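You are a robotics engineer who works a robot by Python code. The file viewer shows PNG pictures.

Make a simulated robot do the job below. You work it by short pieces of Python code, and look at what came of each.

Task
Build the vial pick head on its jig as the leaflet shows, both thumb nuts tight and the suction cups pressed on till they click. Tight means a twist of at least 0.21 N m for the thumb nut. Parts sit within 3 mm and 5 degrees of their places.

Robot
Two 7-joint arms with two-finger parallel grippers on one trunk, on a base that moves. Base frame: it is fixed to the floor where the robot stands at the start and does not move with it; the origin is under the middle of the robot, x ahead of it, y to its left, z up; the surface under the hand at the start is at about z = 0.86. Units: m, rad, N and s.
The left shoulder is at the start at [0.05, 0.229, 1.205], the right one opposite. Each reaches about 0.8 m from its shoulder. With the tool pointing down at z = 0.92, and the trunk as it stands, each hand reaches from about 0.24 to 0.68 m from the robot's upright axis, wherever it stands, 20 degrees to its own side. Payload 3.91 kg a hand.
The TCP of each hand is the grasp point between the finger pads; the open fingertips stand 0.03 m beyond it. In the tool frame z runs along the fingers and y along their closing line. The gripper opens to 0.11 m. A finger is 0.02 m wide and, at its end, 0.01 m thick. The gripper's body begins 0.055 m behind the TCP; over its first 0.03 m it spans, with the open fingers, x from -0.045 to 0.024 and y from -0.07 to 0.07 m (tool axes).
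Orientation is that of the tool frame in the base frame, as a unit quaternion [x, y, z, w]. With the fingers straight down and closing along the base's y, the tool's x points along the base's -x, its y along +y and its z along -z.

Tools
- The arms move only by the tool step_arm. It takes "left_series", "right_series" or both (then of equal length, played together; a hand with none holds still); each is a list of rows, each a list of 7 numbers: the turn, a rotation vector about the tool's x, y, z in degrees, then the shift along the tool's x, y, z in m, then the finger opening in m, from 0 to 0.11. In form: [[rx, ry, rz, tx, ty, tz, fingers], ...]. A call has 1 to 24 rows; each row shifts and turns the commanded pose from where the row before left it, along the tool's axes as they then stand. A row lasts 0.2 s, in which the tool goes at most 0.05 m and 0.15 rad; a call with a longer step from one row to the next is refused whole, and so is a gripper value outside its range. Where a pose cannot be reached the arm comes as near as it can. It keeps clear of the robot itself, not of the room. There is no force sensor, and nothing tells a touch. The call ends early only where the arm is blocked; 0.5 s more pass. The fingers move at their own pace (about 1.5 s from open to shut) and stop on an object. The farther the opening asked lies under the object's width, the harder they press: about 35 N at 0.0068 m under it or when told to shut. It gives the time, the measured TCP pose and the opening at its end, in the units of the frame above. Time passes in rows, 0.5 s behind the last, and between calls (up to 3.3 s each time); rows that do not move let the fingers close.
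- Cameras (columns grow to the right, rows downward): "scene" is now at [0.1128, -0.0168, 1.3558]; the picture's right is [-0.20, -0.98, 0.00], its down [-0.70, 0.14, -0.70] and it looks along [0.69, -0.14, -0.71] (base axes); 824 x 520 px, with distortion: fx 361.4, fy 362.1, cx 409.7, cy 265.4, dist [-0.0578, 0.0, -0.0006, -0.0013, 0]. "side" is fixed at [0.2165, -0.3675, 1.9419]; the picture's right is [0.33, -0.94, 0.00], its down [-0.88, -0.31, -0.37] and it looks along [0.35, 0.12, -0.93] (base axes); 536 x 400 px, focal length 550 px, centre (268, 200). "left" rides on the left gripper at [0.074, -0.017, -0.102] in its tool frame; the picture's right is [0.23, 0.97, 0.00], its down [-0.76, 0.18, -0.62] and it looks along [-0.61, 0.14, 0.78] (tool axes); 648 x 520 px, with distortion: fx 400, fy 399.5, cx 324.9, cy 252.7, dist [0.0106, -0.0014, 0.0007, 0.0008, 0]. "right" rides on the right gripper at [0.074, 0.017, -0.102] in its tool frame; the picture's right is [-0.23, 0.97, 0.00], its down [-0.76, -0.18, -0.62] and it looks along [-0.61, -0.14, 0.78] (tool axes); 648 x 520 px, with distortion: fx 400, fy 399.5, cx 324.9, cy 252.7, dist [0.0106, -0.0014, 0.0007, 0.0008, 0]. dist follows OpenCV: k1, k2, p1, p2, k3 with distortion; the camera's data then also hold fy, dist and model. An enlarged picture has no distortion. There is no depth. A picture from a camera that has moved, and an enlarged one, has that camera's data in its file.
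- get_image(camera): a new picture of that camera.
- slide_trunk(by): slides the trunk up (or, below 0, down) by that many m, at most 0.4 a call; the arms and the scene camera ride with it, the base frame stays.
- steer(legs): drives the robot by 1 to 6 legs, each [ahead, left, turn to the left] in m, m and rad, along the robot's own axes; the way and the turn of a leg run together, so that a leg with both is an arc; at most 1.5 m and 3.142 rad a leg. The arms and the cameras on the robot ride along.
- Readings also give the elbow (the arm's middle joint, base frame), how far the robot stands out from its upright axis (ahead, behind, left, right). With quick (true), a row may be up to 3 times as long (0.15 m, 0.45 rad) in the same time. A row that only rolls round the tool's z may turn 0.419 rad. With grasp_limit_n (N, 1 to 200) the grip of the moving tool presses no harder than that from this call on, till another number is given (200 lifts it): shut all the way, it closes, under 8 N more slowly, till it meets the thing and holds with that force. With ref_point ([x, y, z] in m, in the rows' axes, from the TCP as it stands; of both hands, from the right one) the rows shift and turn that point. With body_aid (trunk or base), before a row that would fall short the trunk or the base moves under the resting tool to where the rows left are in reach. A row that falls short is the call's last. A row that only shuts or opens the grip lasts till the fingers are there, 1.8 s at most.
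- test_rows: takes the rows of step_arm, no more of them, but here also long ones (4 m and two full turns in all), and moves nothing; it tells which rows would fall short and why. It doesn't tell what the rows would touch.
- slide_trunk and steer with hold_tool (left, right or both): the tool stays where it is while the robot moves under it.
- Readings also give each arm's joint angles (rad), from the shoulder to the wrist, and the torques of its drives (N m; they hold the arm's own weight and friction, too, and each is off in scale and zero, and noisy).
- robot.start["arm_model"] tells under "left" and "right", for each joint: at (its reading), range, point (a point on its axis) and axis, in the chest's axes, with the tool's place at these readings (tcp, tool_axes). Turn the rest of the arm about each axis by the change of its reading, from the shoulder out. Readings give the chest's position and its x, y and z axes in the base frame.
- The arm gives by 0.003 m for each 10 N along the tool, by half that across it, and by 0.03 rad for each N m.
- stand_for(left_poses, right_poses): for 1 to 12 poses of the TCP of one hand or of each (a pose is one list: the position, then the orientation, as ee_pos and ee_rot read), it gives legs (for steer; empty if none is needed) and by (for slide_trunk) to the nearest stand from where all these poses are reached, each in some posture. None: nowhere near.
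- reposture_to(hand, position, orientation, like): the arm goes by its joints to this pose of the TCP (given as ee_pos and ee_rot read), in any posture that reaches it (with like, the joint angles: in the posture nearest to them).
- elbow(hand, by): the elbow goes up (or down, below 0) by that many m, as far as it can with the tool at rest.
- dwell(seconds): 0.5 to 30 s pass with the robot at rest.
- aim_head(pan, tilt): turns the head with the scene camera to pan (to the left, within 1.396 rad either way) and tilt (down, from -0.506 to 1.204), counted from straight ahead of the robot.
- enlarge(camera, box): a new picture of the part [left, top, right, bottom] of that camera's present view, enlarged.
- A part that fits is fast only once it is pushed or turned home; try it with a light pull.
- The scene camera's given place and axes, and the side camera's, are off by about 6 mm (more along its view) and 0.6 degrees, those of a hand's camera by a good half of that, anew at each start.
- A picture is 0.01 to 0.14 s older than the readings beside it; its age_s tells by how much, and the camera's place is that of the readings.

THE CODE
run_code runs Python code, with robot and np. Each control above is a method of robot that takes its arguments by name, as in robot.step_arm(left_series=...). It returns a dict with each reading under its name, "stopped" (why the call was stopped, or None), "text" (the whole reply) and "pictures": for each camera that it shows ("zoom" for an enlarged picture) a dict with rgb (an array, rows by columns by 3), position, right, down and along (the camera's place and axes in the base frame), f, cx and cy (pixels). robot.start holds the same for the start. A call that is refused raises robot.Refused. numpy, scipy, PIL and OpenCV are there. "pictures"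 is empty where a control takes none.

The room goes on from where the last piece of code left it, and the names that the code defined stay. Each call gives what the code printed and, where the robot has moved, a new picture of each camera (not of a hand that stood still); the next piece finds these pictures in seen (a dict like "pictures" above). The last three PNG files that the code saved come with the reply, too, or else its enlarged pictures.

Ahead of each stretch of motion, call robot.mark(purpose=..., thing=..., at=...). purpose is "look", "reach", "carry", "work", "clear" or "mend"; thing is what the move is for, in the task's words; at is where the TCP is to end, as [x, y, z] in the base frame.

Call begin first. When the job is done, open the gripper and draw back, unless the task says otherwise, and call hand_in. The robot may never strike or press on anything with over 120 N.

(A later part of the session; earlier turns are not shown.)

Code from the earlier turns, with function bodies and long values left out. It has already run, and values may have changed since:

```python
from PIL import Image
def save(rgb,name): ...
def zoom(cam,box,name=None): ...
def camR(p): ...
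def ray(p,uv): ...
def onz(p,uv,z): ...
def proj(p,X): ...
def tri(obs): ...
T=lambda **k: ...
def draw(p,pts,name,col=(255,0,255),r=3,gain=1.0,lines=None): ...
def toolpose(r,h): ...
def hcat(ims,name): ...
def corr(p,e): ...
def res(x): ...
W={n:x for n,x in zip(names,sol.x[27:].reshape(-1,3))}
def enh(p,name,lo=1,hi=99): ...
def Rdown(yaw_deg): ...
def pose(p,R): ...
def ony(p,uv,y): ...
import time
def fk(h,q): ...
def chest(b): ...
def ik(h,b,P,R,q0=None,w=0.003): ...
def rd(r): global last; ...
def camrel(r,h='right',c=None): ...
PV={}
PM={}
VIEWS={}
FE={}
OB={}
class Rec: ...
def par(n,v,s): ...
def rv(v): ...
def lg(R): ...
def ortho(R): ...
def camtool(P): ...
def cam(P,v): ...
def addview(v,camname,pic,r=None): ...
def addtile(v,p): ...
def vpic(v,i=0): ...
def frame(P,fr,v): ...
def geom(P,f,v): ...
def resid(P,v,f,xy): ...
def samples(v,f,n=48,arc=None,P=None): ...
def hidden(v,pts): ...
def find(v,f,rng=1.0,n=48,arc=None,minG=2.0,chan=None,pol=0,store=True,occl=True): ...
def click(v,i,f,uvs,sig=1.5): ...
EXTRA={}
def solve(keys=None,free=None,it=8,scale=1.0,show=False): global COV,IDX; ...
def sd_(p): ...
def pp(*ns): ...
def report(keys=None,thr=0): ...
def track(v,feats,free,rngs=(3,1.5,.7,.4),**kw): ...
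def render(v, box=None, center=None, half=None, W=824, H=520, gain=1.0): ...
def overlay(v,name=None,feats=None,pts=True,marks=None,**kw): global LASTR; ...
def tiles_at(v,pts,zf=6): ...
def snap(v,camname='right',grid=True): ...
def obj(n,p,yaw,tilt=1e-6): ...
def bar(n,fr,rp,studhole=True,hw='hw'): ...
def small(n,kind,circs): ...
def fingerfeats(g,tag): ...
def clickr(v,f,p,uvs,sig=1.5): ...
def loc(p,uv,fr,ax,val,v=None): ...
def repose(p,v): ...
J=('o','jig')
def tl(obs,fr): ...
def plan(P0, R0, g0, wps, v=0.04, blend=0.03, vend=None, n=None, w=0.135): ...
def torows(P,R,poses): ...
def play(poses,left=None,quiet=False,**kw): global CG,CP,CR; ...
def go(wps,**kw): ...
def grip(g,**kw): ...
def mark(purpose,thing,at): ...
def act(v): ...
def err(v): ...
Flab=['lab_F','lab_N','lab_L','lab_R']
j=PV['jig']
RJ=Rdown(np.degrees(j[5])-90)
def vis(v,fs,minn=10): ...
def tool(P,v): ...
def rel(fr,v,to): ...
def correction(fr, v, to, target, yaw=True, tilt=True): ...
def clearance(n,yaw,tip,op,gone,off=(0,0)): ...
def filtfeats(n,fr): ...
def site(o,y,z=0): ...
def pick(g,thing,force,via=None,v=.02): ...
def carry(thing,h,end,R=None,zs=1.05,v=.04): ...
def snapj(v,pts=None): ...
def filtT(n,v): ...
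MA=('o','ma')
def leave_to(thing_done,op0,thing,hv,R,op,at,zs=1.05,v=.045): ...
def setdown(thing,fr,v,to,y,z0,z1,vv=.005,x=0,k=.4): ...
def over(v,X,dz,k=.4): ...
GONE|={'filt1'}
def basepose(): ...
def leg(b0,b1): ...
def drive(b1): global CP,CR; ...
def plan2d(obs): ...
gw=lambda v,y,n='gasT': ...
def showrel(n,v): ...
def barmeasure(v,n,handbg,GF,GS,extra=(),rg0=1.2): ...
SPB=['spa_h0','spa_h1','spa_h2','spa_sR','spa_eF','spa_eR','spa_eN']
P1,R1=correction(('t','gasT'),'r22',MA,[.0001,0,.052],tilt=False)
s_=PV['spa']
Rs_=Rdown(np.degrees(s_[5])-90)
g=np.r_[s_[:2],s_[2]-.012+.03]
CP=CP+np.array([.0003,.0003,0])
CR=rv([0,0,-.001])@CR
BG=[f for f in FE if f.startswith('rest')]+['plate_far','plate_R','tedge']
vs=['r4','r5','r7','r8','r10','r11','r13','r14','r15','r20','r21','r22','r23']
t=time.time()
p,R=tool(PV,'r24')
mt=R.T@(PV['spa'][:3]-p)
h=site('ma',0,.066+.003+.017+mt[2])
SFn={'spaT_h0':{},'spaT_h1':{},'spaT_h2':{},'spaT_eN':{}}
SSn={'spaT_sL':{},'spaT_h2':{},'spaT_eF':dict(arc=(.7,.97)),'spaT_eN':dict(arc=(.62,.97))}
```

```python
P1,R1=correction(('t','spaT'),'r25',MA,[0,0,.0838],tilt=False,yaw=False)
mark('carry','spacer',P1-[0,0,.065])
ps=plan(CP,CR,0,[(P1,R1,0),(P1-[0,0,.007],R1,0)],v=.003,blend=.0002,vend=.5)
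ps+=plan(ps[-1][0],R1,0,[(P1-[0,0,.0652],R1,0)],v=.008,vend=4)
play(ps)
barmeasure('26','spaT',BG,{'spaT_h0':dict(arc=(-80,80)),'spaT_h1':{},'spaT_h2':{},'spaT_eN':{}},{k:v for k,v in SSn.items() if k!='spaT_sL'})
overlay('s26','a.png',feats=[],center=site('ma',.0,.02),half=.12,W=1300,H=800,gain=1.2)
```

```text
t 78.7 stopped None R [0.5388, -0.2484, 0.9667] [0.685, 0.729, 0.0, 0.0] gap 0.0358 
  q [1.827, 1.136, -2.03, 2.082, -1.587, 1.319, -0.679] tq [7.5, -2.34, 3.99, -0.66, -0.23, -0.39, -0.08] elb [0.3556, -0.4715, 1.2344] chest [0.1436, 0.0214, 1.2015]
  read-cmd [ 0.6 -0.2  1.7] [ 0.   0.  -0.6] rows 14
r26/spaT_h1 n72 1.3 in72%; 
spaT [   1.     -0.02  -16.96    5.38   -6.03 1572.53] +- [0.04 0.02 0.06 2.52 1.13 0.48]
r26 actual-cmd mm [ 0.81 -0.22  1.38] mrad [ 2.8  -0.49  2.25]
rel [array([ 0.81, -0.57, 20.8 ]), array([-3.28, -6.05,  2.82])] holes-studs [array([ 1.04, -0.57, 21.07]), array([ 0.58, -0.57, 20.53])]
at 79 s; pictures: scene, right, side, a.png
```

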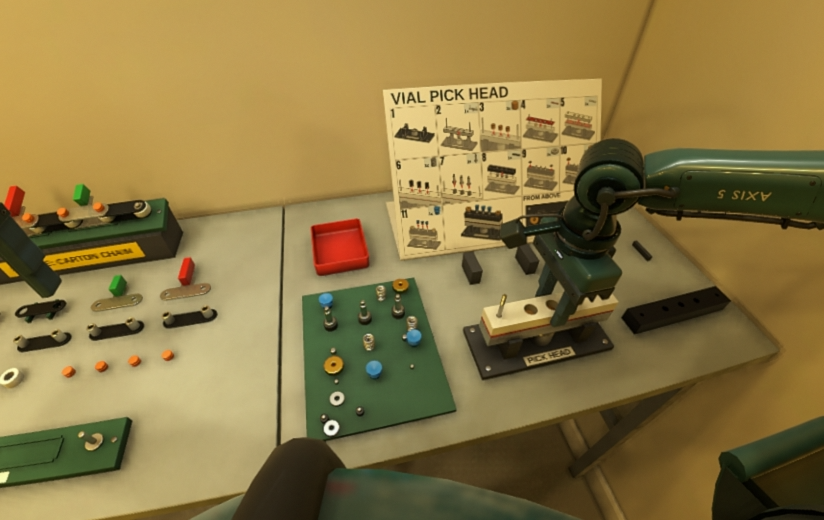

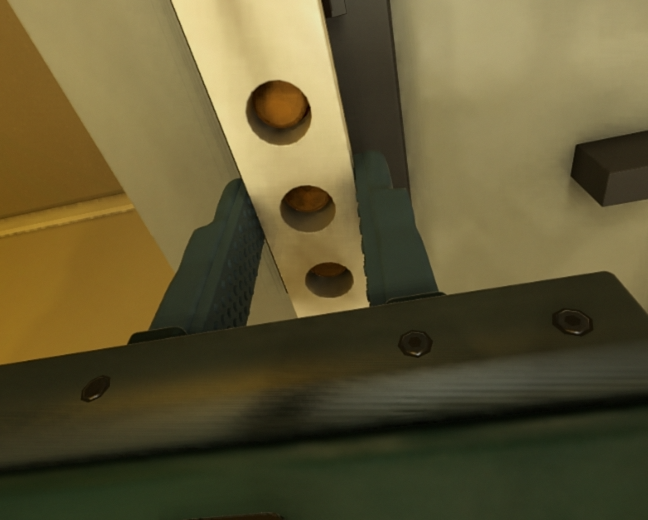

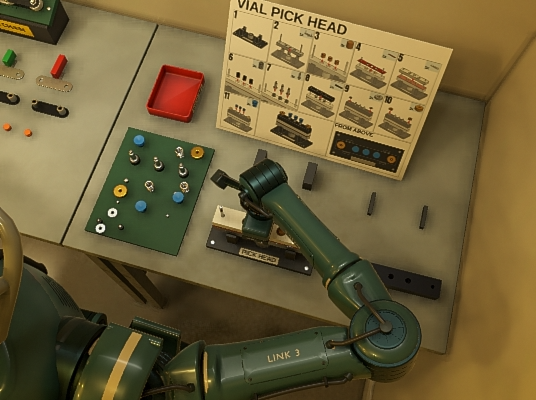

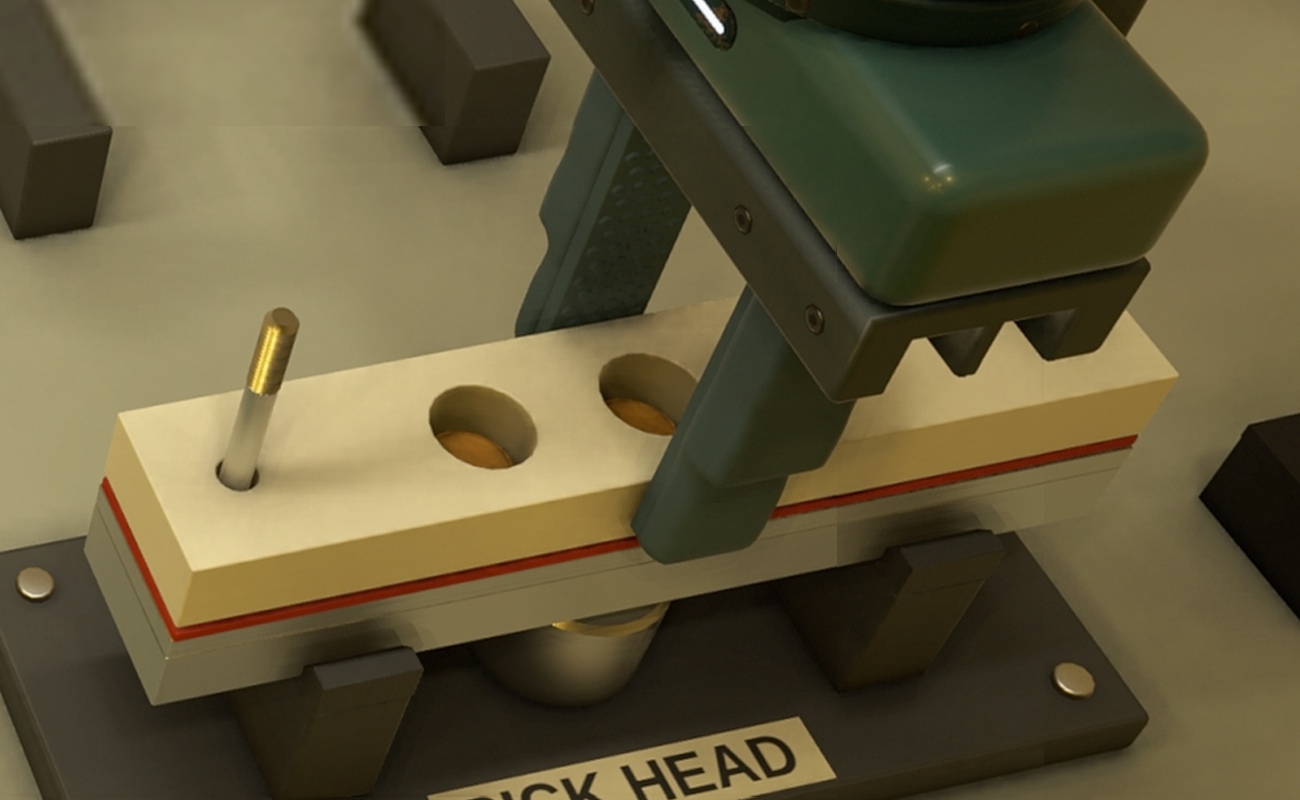

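```python
mark('carry','spacer',CP);play([(CP+[-.0007,.0004,0],CR,0)]*2,quiet=True)
for n,y in(('spr1',-86),('spr2',0),('spr3',-60)):print(n,W[n],[(y,round(1000*clearance(n,y,.014,.027,GONE)[0])) for y in range(10,-130,-10)])
hv=np.r_[W['spr1'][:2],.950]
leave_to('spacer',.05,'spring',hv,RJ,.028,np.r_[hv[:2],.91])
snap('r27');snap('s27','scene');VIEWS['s27']['toolview']='r27'
tiles_at('s27',[j[:3]+[-.03,.085,-.02],j[:3]+[-.03,-.06,-.02],j[:3]+[0,.07,.07],j[:3]+[0,-.08,.07],j[:3]+[0,0,.05]])
track('s27',['js0','js1','js3']+Flab,['v:s27'],rngs=(2,1,.5))
par('sp2',[0,0,.0197,0,0,0],[.001,.001,.002,.001,.001,.02]);Fsp2=bar('sp2',('c',MA,'sp2'),'r_spa')
track('s27',['sp2_h0','sp2_h1','sp2_h2','sp2_eN','sp2_eF','sp2_eR','sp2_eL'],['sp2'],rngs=(1.5,.8,.4));pp('sp2')
overlay('s27','a.png',feats=Fsp2+['ma_stL','ma_stR','ma_tipL','ma_tipR'],center=site('ma',.0,.03),half=.12,W=1300,H=800,gain=1.2)
overlay('r27','b.png',center=W['spr1']-[0,0,.01],half=.03,W=900,H=900)
```

```text
spr1 [0.5645 0.0131 0.8913] [(10, 20), (0, 20), (-10, 22), (-20, 23), (-30, 19), (-40, 15), (-50, 12), (-60, 11), (-70, 11), (-80, 12), (-90, 12), (-100, 11), (-110, 10), (-120, 11)]
spr2 [ 0.5881 -0.0562  0.8898] [(10, 7), (0, 10), (-10, 9), (-20, 5), (-30, 1), (-40, -1), (-50, -2), (-60, -5), (-70, -9), (-80, -8), (-90, -7), (-100, -8), (-110, -8), (-120, -9)]
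spr3 [ 0.6585 -0.0144  0.89  ] [(10, -2), (0, -4), (-10, -3), (-20, 0), (-30, 4), (-40, 8), (-50, 10), (-60, 11), (-70, 10), (-80, 9), (-90, 11), (-100, 8), (-110, 4), (-120, 0)]
t 82.6 stopped None R [0.5637, 0.0135, 0.9488] [0.685, 0.729, 0.001, -0.002] gap 0.0282 
  q [1.723, 0.279, -1.948, 1.721, -1.468, 1.216, -0.204] tq [13.87, 0.47, 4.9, -0.83, -0.2, -0.09, 0.03] elb [0.5046, -0.2627, 1.241] chest [0.1444, 0.0197, 1.2014]
  read-cmd [-0.8  0.4 -1.2] [ 4.2  1.5 -0.6] rows 12
sp2 [ 0.9  -0.81 20.62  0.21  0.44  2.69] +- [0.17 0.17 0.26 0.88 0.95 0.88]
at 83 s; pictures: scene, right, side, a.png, b.png
```

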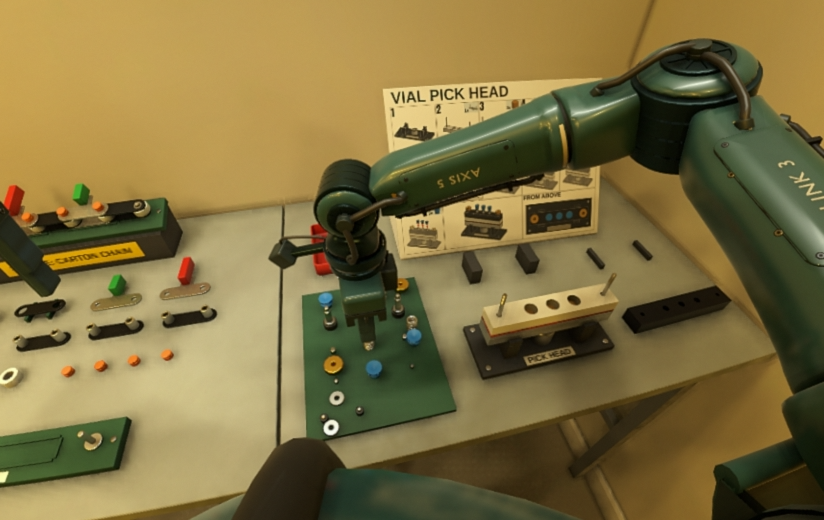

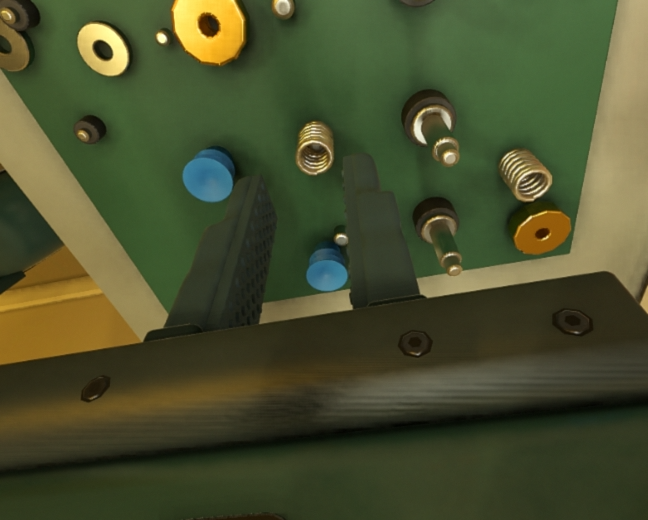

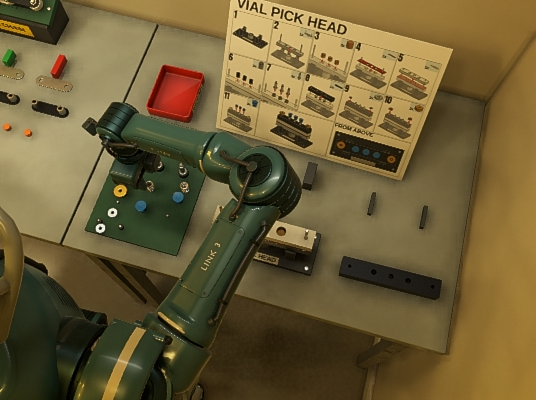

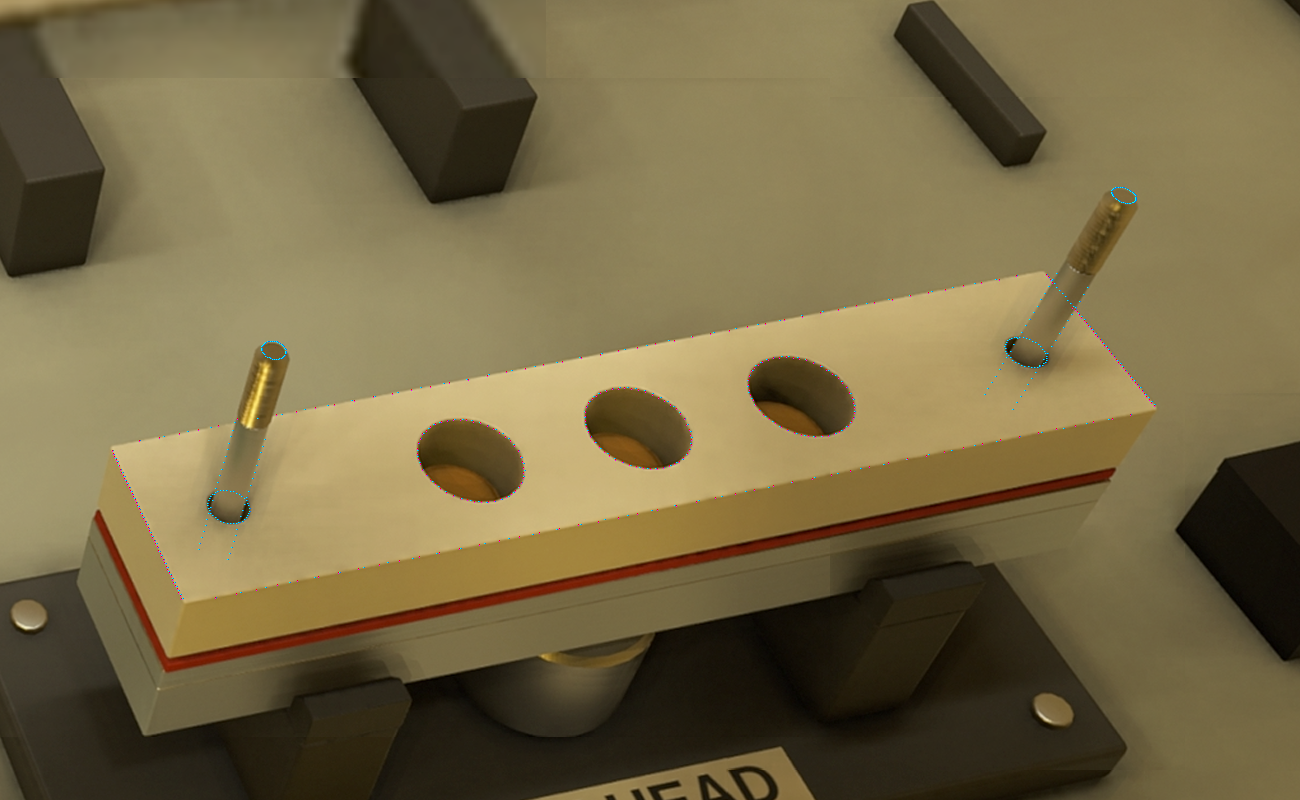

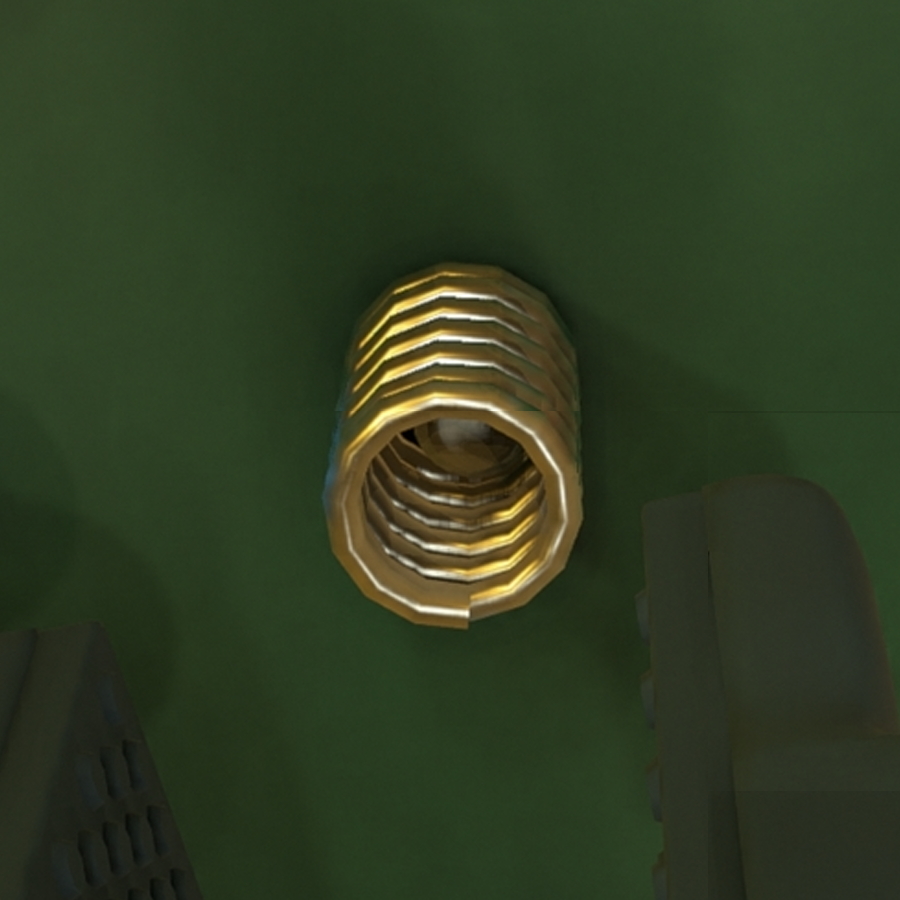

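```python
track('r27',['cup1','cup2','washer1i','washer1o'],['v:r27'],rngs=(2,1,.5));err('r27')
par('gspr',[.008,.0012,.0225],[.0005,1e-6,.002])
def sprfeats(n,fr):
    FE[n+'_c']=('circle',fr,lambda P:(0,0,-P['gspr'][1],P['gspr'][0]))
    FE[n+'_b']=('circle',fr,lambda P:(0,0,-P['gspr'][2],P['gspr'][0]))
    FE[n+'_s']=('cyl',fr,lambda P:(0,0,-.02,-.003,P['gspr'][0]))
    return {n+'_c':dict(arc=(100,260)),n+'_b':dict(arc=(-70,70)),n+'_s':dict(n=32)}
SF={}
for i in(1,2,3):
    n='S%d'%i;par(n,[*W['spr%d'%i][:2],.8905,0,0,0],[.003]*3+[1e-6]*3);SF[n]=sprfeats(n,('o',n))
EXTRA['sz']=lambda P:np.array([P['S1'][2]-P['S2'][2],P['S1'][2]-P['S3'][2]])/.0001
use={'r27':['S1','S3'],'r6':['S1','S3','S2'],'r9':['S1','S2'],'s1':['S1','S3'],'r1':['S2','S3']}
for rg in(2,1.2,.7):
    for v,ns in use.items():
        for n in ns:
            for f,k in SF[n].items():find(v,f,rg,chan=[1,-.8,0],**k)
    ks=[k for k in OB if k[1][:2] in SF]
    for k in ks:OB[k]['sig']*=3;OB[k]['raw']*=3
    solve(ks,['S1','S2','S3','gspr'],scale=2*rg)
report(ks,1);pp('S1','S2','S3','gspr')
hcat([overlay('r27',center=PV['S1'][:3]-[0,0,.01],half=.018,W=600,H=700),overlay('r9',center=PV['S2'][:3]-[0,0,.01],half=.018,W=600,H=700)],'a.png')
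```

```text
r27 actual-cmd mm [-0.52  0.8  -1.69] mrad [ 5.37 -0.38 -0.05]
r6/S1_b n18 1.5 in72%; r6/S1_s n32 1.5 in59%; 
S1 [565.33  13.42 891.88   0.     0.     0.  ] +- [0.03 0.04 0.1  0.   0.   0.  ]
S2 [587.48 -55.6  891.88   0.     0.     0.  ] +- [0.05 0.07 0.11 0.   0.   0.  ]
S3 [658.52 -14.82 891.91   0.     0.     0.  ] +- [0.06 0.05 0.11 0.   0.   0.  ]
gspr [ 8.09  1.2  21.42] +- [0.02 0.   0.14]
at 83 s; pictures: a.png
```

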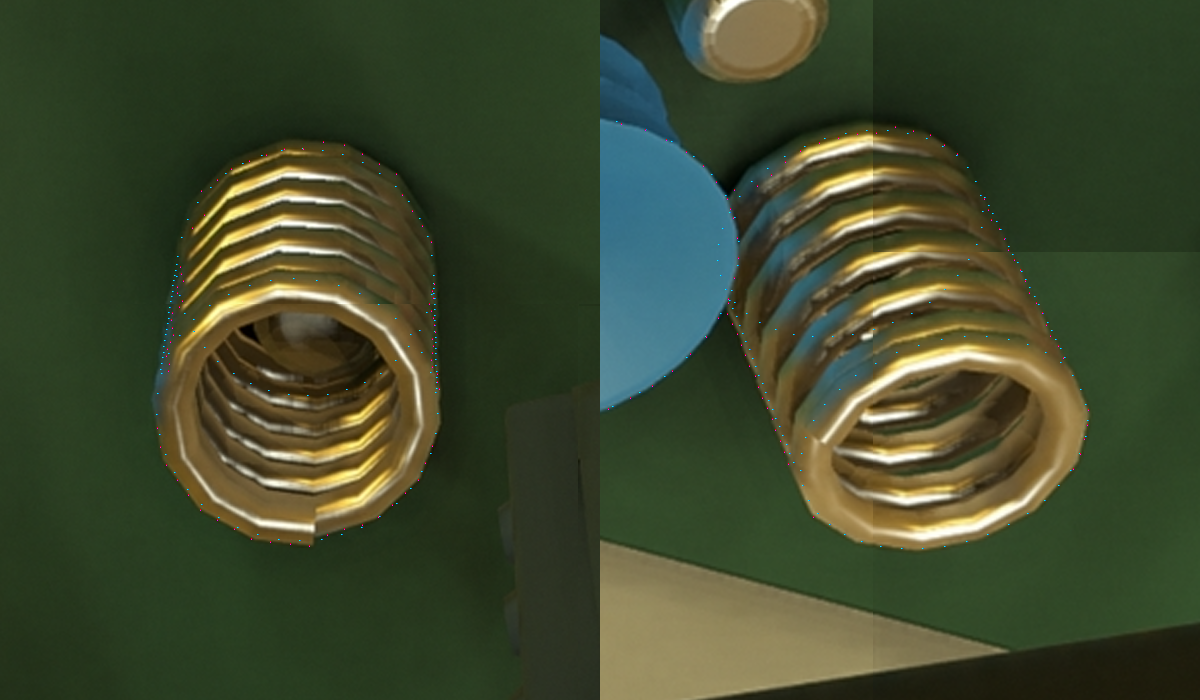

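```python
pick(over('r27',PV['S1'][:3],.0185),'spring',10)
assert .012<last['right_finger_gap']<.018
h=site('ma',-.034,.0475+.0185)
carry('spring',h,h-[0,0,.013],zs=1.055)
def sprT(n,v,z=-.0185):
    par(n,[0,0,z,0,0,0],[.001,.0002,.0007,.01,.01,1e-6]);sprfeats(n,('t',n));ks=set()
    for rg in(1.5,.9,.6):
        for vv,f,k in[('r',n+'_c',dict(arc=(120,240))),('r',n+'_b',dict(arc=(-70,70))),('s',n+'_c',dict(arc=(170,260))),('s',n+'_b',dict(arc=(-85,-10))),('s',n+'_s',dict(arc=-1))]:
            if find(vv+v,f,rg,n=72,**k):ks.add((vv+v,f));OB[(vv+v,f)]['sig']*=3;OB[(vv+v,f)]['raw']*=3
        solve(ks,[n],scale=2*rg)
    return ks
snapj('28')
track('r28',BG+['js2','lab_N'],['v:r28'],rngs=(2,1,.5))
for rg in(1.2,.6):
    for f in('sp2_h1','sp2_h2','sp2_eN','sp2_eF'):find('r28',f,rg)
    for f in('sp2_h1','sp2_h2','sp2_eL'):find('s28',f,rg)
    solve([k for k in OB if k[0] in('r28','s28','s27')],['sp2','v:r28','v:s28','v:s27'],scale=3*rg)
pp('sp2');err('r28');report([k for k in OB if k[0] in('r28','s28')],1.2)
ks=sprT('S1T','28');pp('S1T')
print('rel',[np.round(1000*x,2) for x in rel(('t','S1T'),'r28',MA)])
hcat([overlay('r28',center=CP+[0,.0,-.033],half=.025,W=700,H=700,gain=1.1),overlay('s28',center=CP-[0,0,.033],half=.025,W=700,H=700,gain=1.2)],'a.png')
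```

```text
t 84.7 stopped None R [0.5663, 0.0131, 0.9092] [0.685, 0.729, 0.001, -0.002] gap 0.0164 
  q [1.653, 0.262, -1.99, 1.686, -1.534, 1.162, -0.201] tq [13.62, 0.06, 5.41, -0.83, -0.09, -0.02, -0.04] elb [0.511, -0.2581, 1.2183] chest [0.1444, 0.0197, 1.2014]
  read-cmd [ 0.7  0.3 -2.2] [ 4.2  1.5 -0.6] rows 1
t 88.0 stopped None R [0.5415, -0.2833, 0.9943] [0.683, 0.73, -0.001, 0.001] gap 0.0164 
  q [1.871, 1.237, -1.981, 2.063, -1.546, 1.415, -0.798] tq [8.89, -1.52, 4.96, -0.23, -0.19, -0.05, 0.02] elb [0.3282, -0.4896, 1.2328] chest [0.1439, 0.0199, 1.203]
  read-cmd [ 1.1 -0.5 -0.4] [-2.8 -0.1  3.6] rows 14
sp2 [ 0.82 -0.57 21.01  0.51  0.99  2.67] +- [0.05 0.06 0.08 0.58 0.93 0.42]
r28 actual-cmd mm [ 0.54 -0.06 -1.28] mrad [-1.94 -1.21  3.66]
r28/sp2_h1 n48 1.9 in52%; r28/sp2_eF n12 6.8 in0%; 
S1T [  0.27   0.09 -18.95   0.69  15.28   0.  ] +- [0.16 0.1  0.18 6.93 7.07 0.  ]
rel [array([  0.64, -34.4 ,  45.77]), array([   11.79,     9.04, -1568.25])]
at 88 s; pictures: scene, right, side, a.png
```

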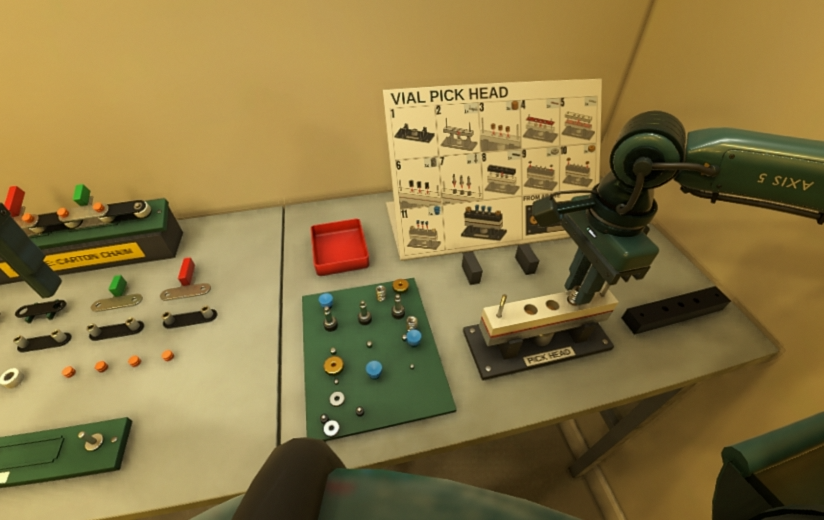

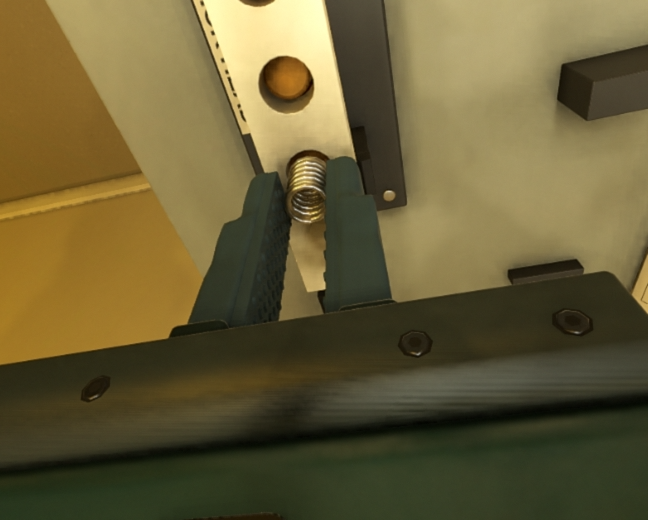

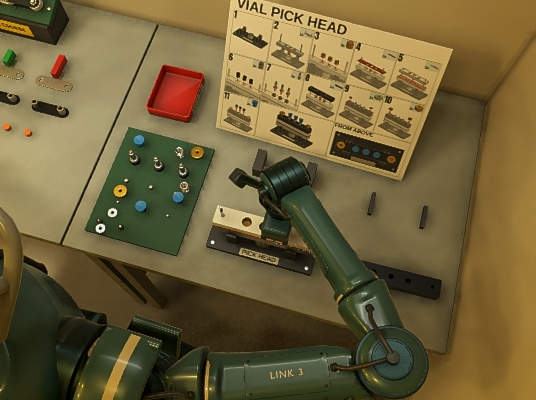

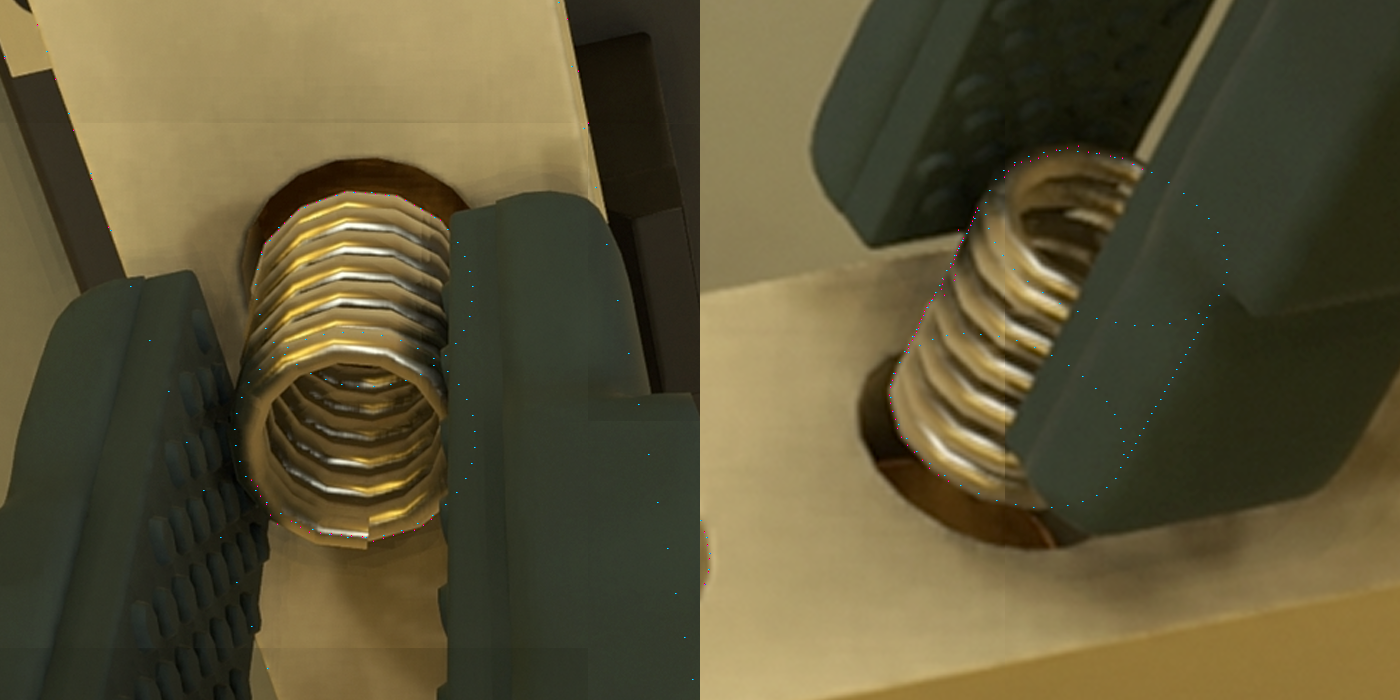

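```python
def spy(i):
    e=PV['sp2'];y=(i-1)*.034;return np.array([e[0]-e[5]*y,e[1]+y])
def sptarget(i):return spy(i)*.6+np.array([0,(i-1)*.034])*.4
x,y=sptarget(0);setdown('spring',('t','S1T'),'r28',MA,y,.045,.0343,x=x)
snap('r29');track('r29',BG+['js2','sp2_h1','sp2_eN'],['v:r29'],rngs=(2,1,.5));err('r29')
print('rel',[np.round(1000*x,2) for x in rel(('t','S1T'),'r29',MA)])
a=overlay('r29',feats=['S1T_c','S1T_b','sp2_h0'],center=CP+[0,.0,-.03],half=.025,W=700,H=520,gain=1.1)
hcat([a,Image.fromarray(zoom('scene',[535,270,615,320])['rgb'])],'a.png')
```

```text
t 89.2 stopped None R [0.5411, -0.2823, 0.9822] [0.684, 0.729, -0.001, 0.001] gap 0.0164 
  q [1.876, 1.229, -2.03, 2.061, -1.564, 1.374, -0.794] tq [9.05, -2.26, 5.0, -0.55, -0.13, 0.03, -0.02] elb [0.33, -0.4887, 1.2269] chest [0.1439, 0.0199, 1.2033]
  read-cmd [ 0.6  0.5 -0.5] [-2.8 -0.1  0.8] rows 5
r29 actual-cmd mm [ 0.14 -0.11 -1.55] mrad [-1.38 -0.73  2.43]
rel [array([  0.35, -34.39,  33.51]), array([   11.92,     9.84, -1569.49])]
at 89 s; pictures: scene, right, side, a.png
```

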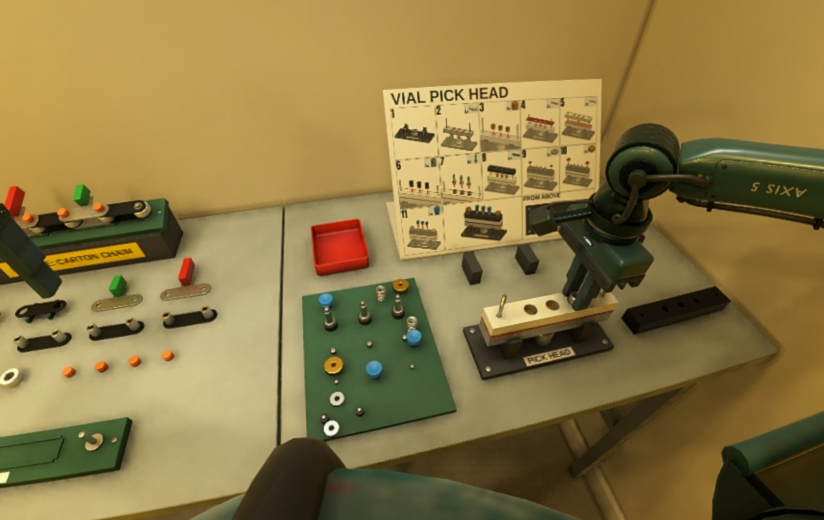

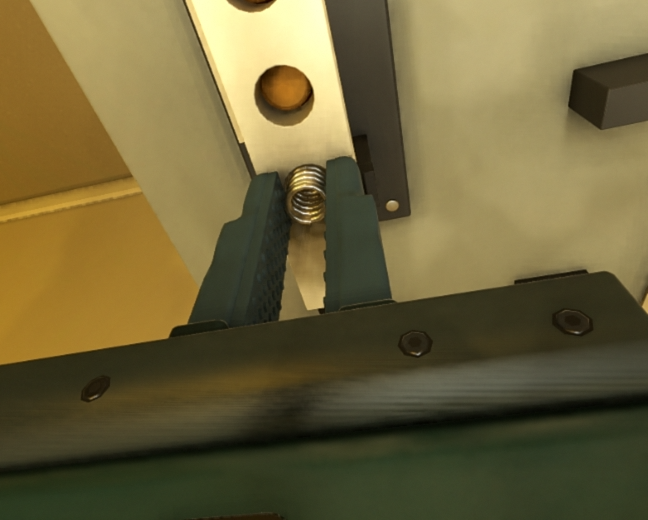

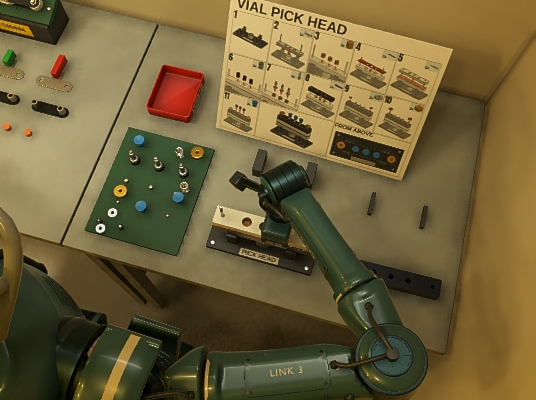

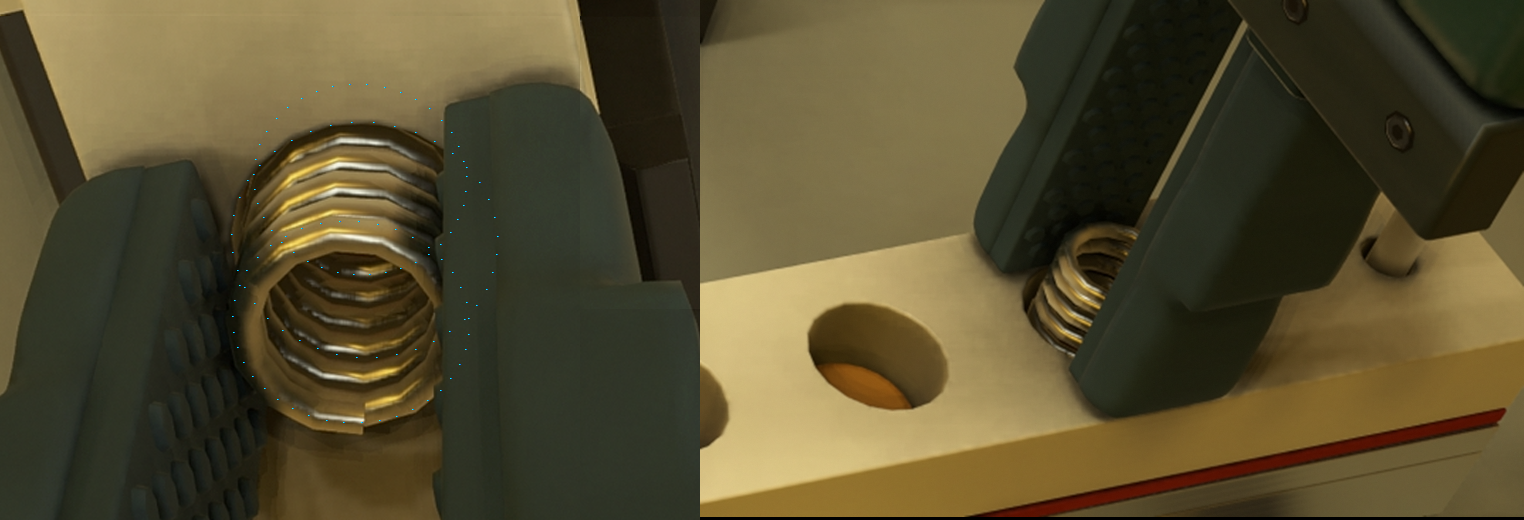

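```python
GONE|={'spr1'}
hv=np.r_[PV['S3'][:2],.953]
leave_to('spring',.027,'spring',hv,RJ,.027,np.r_[hv[:2],.9105],zs=1.055)
snap('r30')
def trackspr(v,n,others=()):
    for rg in(2,1.2,.7):
        ks=[]
        for f,k in SF[n].items():
            if find(v,f,rg,chan=[1,-.8,0],**k):ks.append((v,f));OB[(v,f)]['sig']*=3;OB[(v,f)]['raw']*=3
        for f in others:
            if find(v,f,rg):ks.append((v,f))
        solve(ks,['v:'+v],scale=2*rg)
    report(ks);err(v)
trackspr('r30','S3',['cup2','cup1'])
hcat([overlay('r30',box=0),Image.fromarray(zoom('scene',[510,260,630,335])['rgb'])],'a.png')
```

```text
t 92.7 stopped None R [0.6592, -0.015, 0.9535] [0.684, 0.729, -0.001, 0.001] gap 0.0274 
  q [1.67, 0.267, -1.916, 1.363, -1.407, 1.281, -0.546] tq [15.86, 1.06, 4.91, -1.18, -0.17, -0.07, 0.0] elb [0.5065, -0.2582, 1.2249] chest [0.1439, 0.0199, 1.2033]
  read-cmd [ 0.7 -0.2  0.5] [-2.8 -0.1  0.8] rows 12
r30/S3_c n21 0.9 in100%; r30/S3_b n18 0.7 in83%; r30/S3_s n32 0.6 in93%; r30/cup2 n48 0.3 in100%; r30/cup1 n9 0.1 in100%; 
r30 actual-cmd mm [-0.05  0.84 -0.23] mrad [-0.87  0.69  2.79]
at 93 s; pictures: scene, right, side, a.png
```

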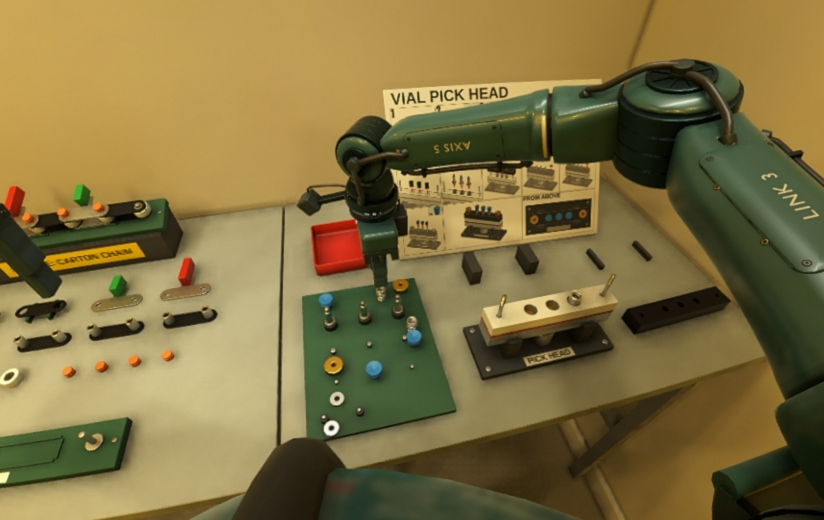

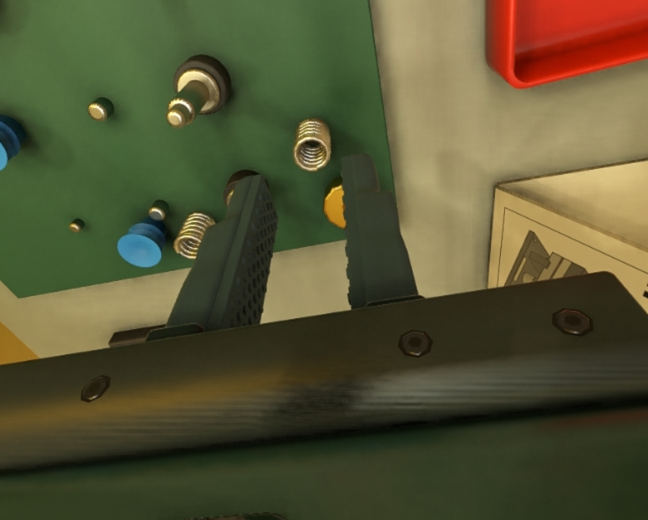

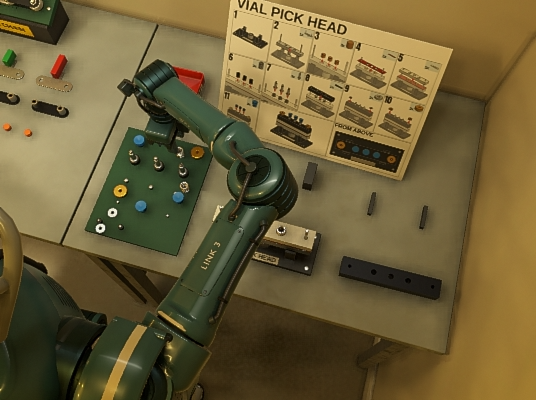

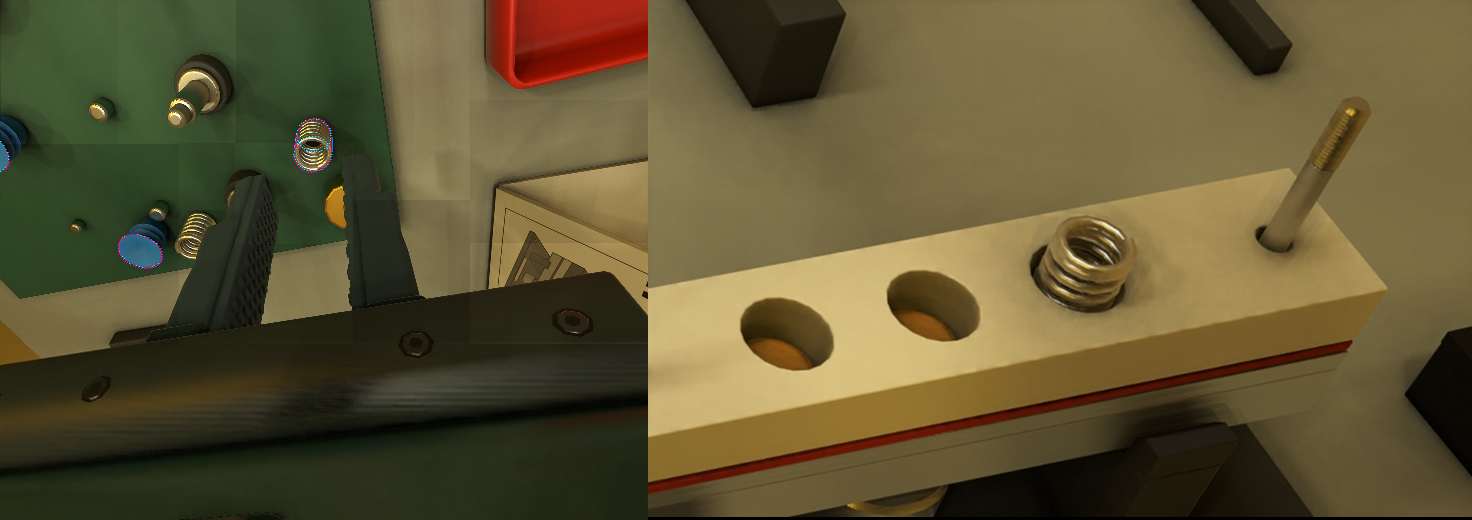

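```python
pick(over('r30',PV['S3'][:3],.0188),'spring',10)
assert .012<last['right_finger_gap']<.018
x,y=sptarget(1);h=site('ma',y,.0485+.0185)+[x,0,0]
carry('spring',h,h-[0,0,.014],zs=1.055)
snapj('31')
track('r31',BG+['js2','sp2_h2','sp2_eN'],['v:r31'],rngs=(2,1,.5));err('r31');report([k for k in OB if k[0] in('r31','s31')],1.2)
ks=sprT('S3T','31');pp('S3T')
print('rel',[np.round(1000*x,2) for x in rel(('t','S3T'),'r31',MA)])
hcat([overlay('r31',center=CP+[0,.0,-.033],half=.025,W=700,H=700,gain=1.1),overlay('s31',center=CP-[0,0,.033],half=.025,W=700,H=700,gain=1.2)],'a.png')
```

```text
t 95.3 stopped None R [0.6573, -0.0142, 0.9098] [0.684, 0.729, -0.001, 0.001] gap 0.0162 
  q [1.592, 0.248, -1.948, 1.323, -1.456, 1.218, -0.55] tq [15.52, 0.6, 4.89, -1.11, -0.13, -0.03, -0.04] elb [0.508, -0.2545, 1.2043] chest [0.1439, 0.0199, 1.2033]
  read-cmd [-1.3  1.1 -1. ] [-2.8 -0.1  0.8] rows 1
t 98.4 stopped None R [0.5388, -0.2494, 0.9952] [0.684, 0.729, -0.001, 0.001] gap 0.0162 
  q [1.927, 1.143, -2.033, 2.098, -1.513, 1.382, -0.686] tq [9.17, -2.31, 5.08, -0.56, -0.16, -0.06, -0.04] elb [0.3518, -0.4773, 1.2381] chest [0.1446, 0.0202, 1.199]
  read-cmd [ 0.1 -0.2 -0.5] [-2.8 -0.1  0.8] rows 13
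r31 actual-cmd mm [-0.48  0.41 -1.18] mrad [-1.37 -0.54  2.25]
r31/sp2_h2 n48 1.3 in87%; 
S3T [  0.84   0.08 -19.16  -1.24  14.57   0.  ] +- [0.16 0.1  0.17 6.98 7.15 0.  ]
rel [array([ 0.13, -0.8 , 46.66]), array([    9.71,    10.96, -1569.67])]
at 98 s; pictures: scene, right, side, a.png
```

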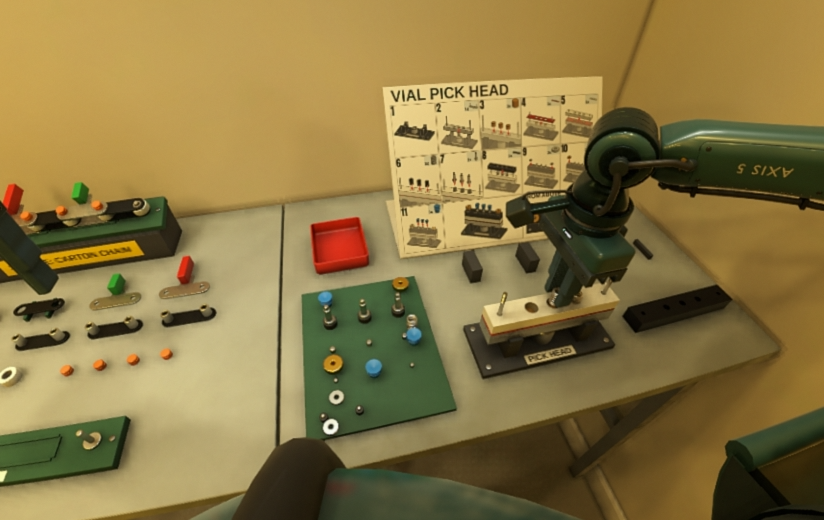

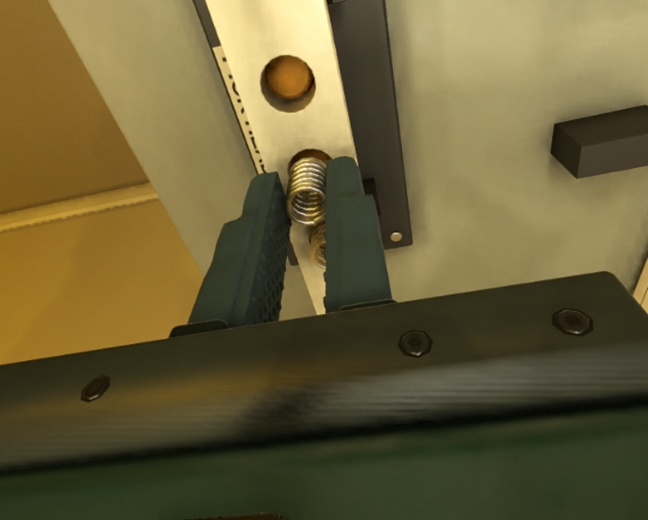

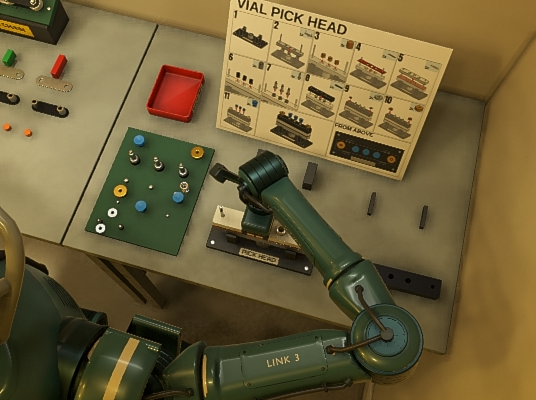

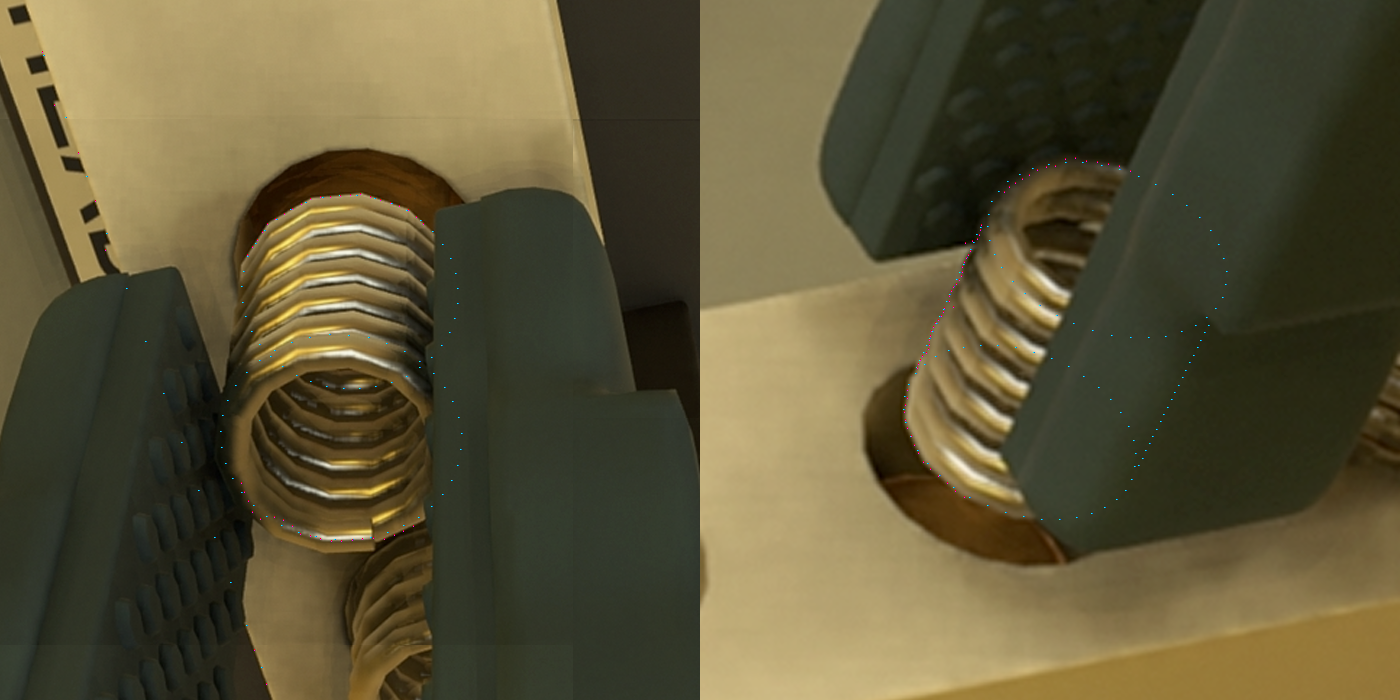

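```python
x,y=sptarget(1);setdown('spring',('t','S3T'),'r31',MA,y,.046,.0343,x=x)
snap('r32');track('r32',BG+['js2','sp2_h2','sp2_eN'],['v:r32'],rngs=(2,1,.5));err('r32')
rr=rel(('t','S3T'),'r32',MA)[0];print('rel',np.round(1000*rr,2))
assert abs(rr[2]-.034)<.0012 and np.linalg.norm(rr[:2]-[x,y])<.001
GONE|={'spr3'};W['spr2'][:2]=PV['S2'][:2]
print([(y,round(1000*clearance('spr2',y,.0125,.027,GONE)[0])) for y in range(10,-30,-5)])
hv=np.r_[PV['S2'][:2],.953]
leave_to('spring',.027,'spring',hv,Rdown(-5),.027,np.r_[hv[:2],.9105],zs=1.055)
snap('r33');trackspr('r33','S2',['cup2','cup1'])
hcat([overlay('r33',box=0),Image.fromarray(zoom('scene',[510,260,630,335])['rgb'])],'a.png')
```

```text
t 99.7 stopped None R [0.5396, -0.2488, 0.9818] [0.684, 0.729, -0.001, 0.001] gap 0.0162 
  q [1.895, 1.136, -2.042, 2.091, -1.541, 1.353, -0.682] tq [9.15, -2.32, 4.8, -0.7, -0.11, -0.05, -0.07] elb [0.3552, -0.4774, 1.2373] chest [0.1446, 0.0202, 1.199]
  read-cmd [ 0.7 -0.2 -1. ] [-2.8 -0.1  0.8] rows 5
r32 actual-cmd mm [ 0.37  0.02 -1.21] mrad [-0.84 -1.05  2.2 ]
rel [ 1.14 -0.6  33.8 ]
[(10, 7), (5, 9), (0, 10), (-5, 9), (-10, 7), (-15, 5), (-20, 3), (-25, 1)]
t 104.0 stopped None R [0.5873, -0.0556, 0.9514] [0.043, 0.999, -0.001, 0.002] gap 0.0273 
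  q [1.681, 0.485, -1.913, 1.768, -1.536, 1.267, -1.758] tq [13.78, 0.89, 5.33, -0.51, -0.16, -0.08, -0.02] elb [0.4892, -0.3265, 1.2292] chest [0.1441, 0.0208, 1.205]
  read-cmd [-0.2  0.  -1.6] [-2.2 -3.9  1.2] rows 16
r33/S2_c n21 0.3 in100%; r33/S2_b n18 0.9 in100%; r33/S2_s n31 0.9 in100%; r33/cup2 n48 0.3 in97%; 
r33 actual-cmd mm [-0.35  0.82 -1.56] mrad [-0.32 -4.1   2.02]
at 104 s; pictures: scene, right, side, a.png
```

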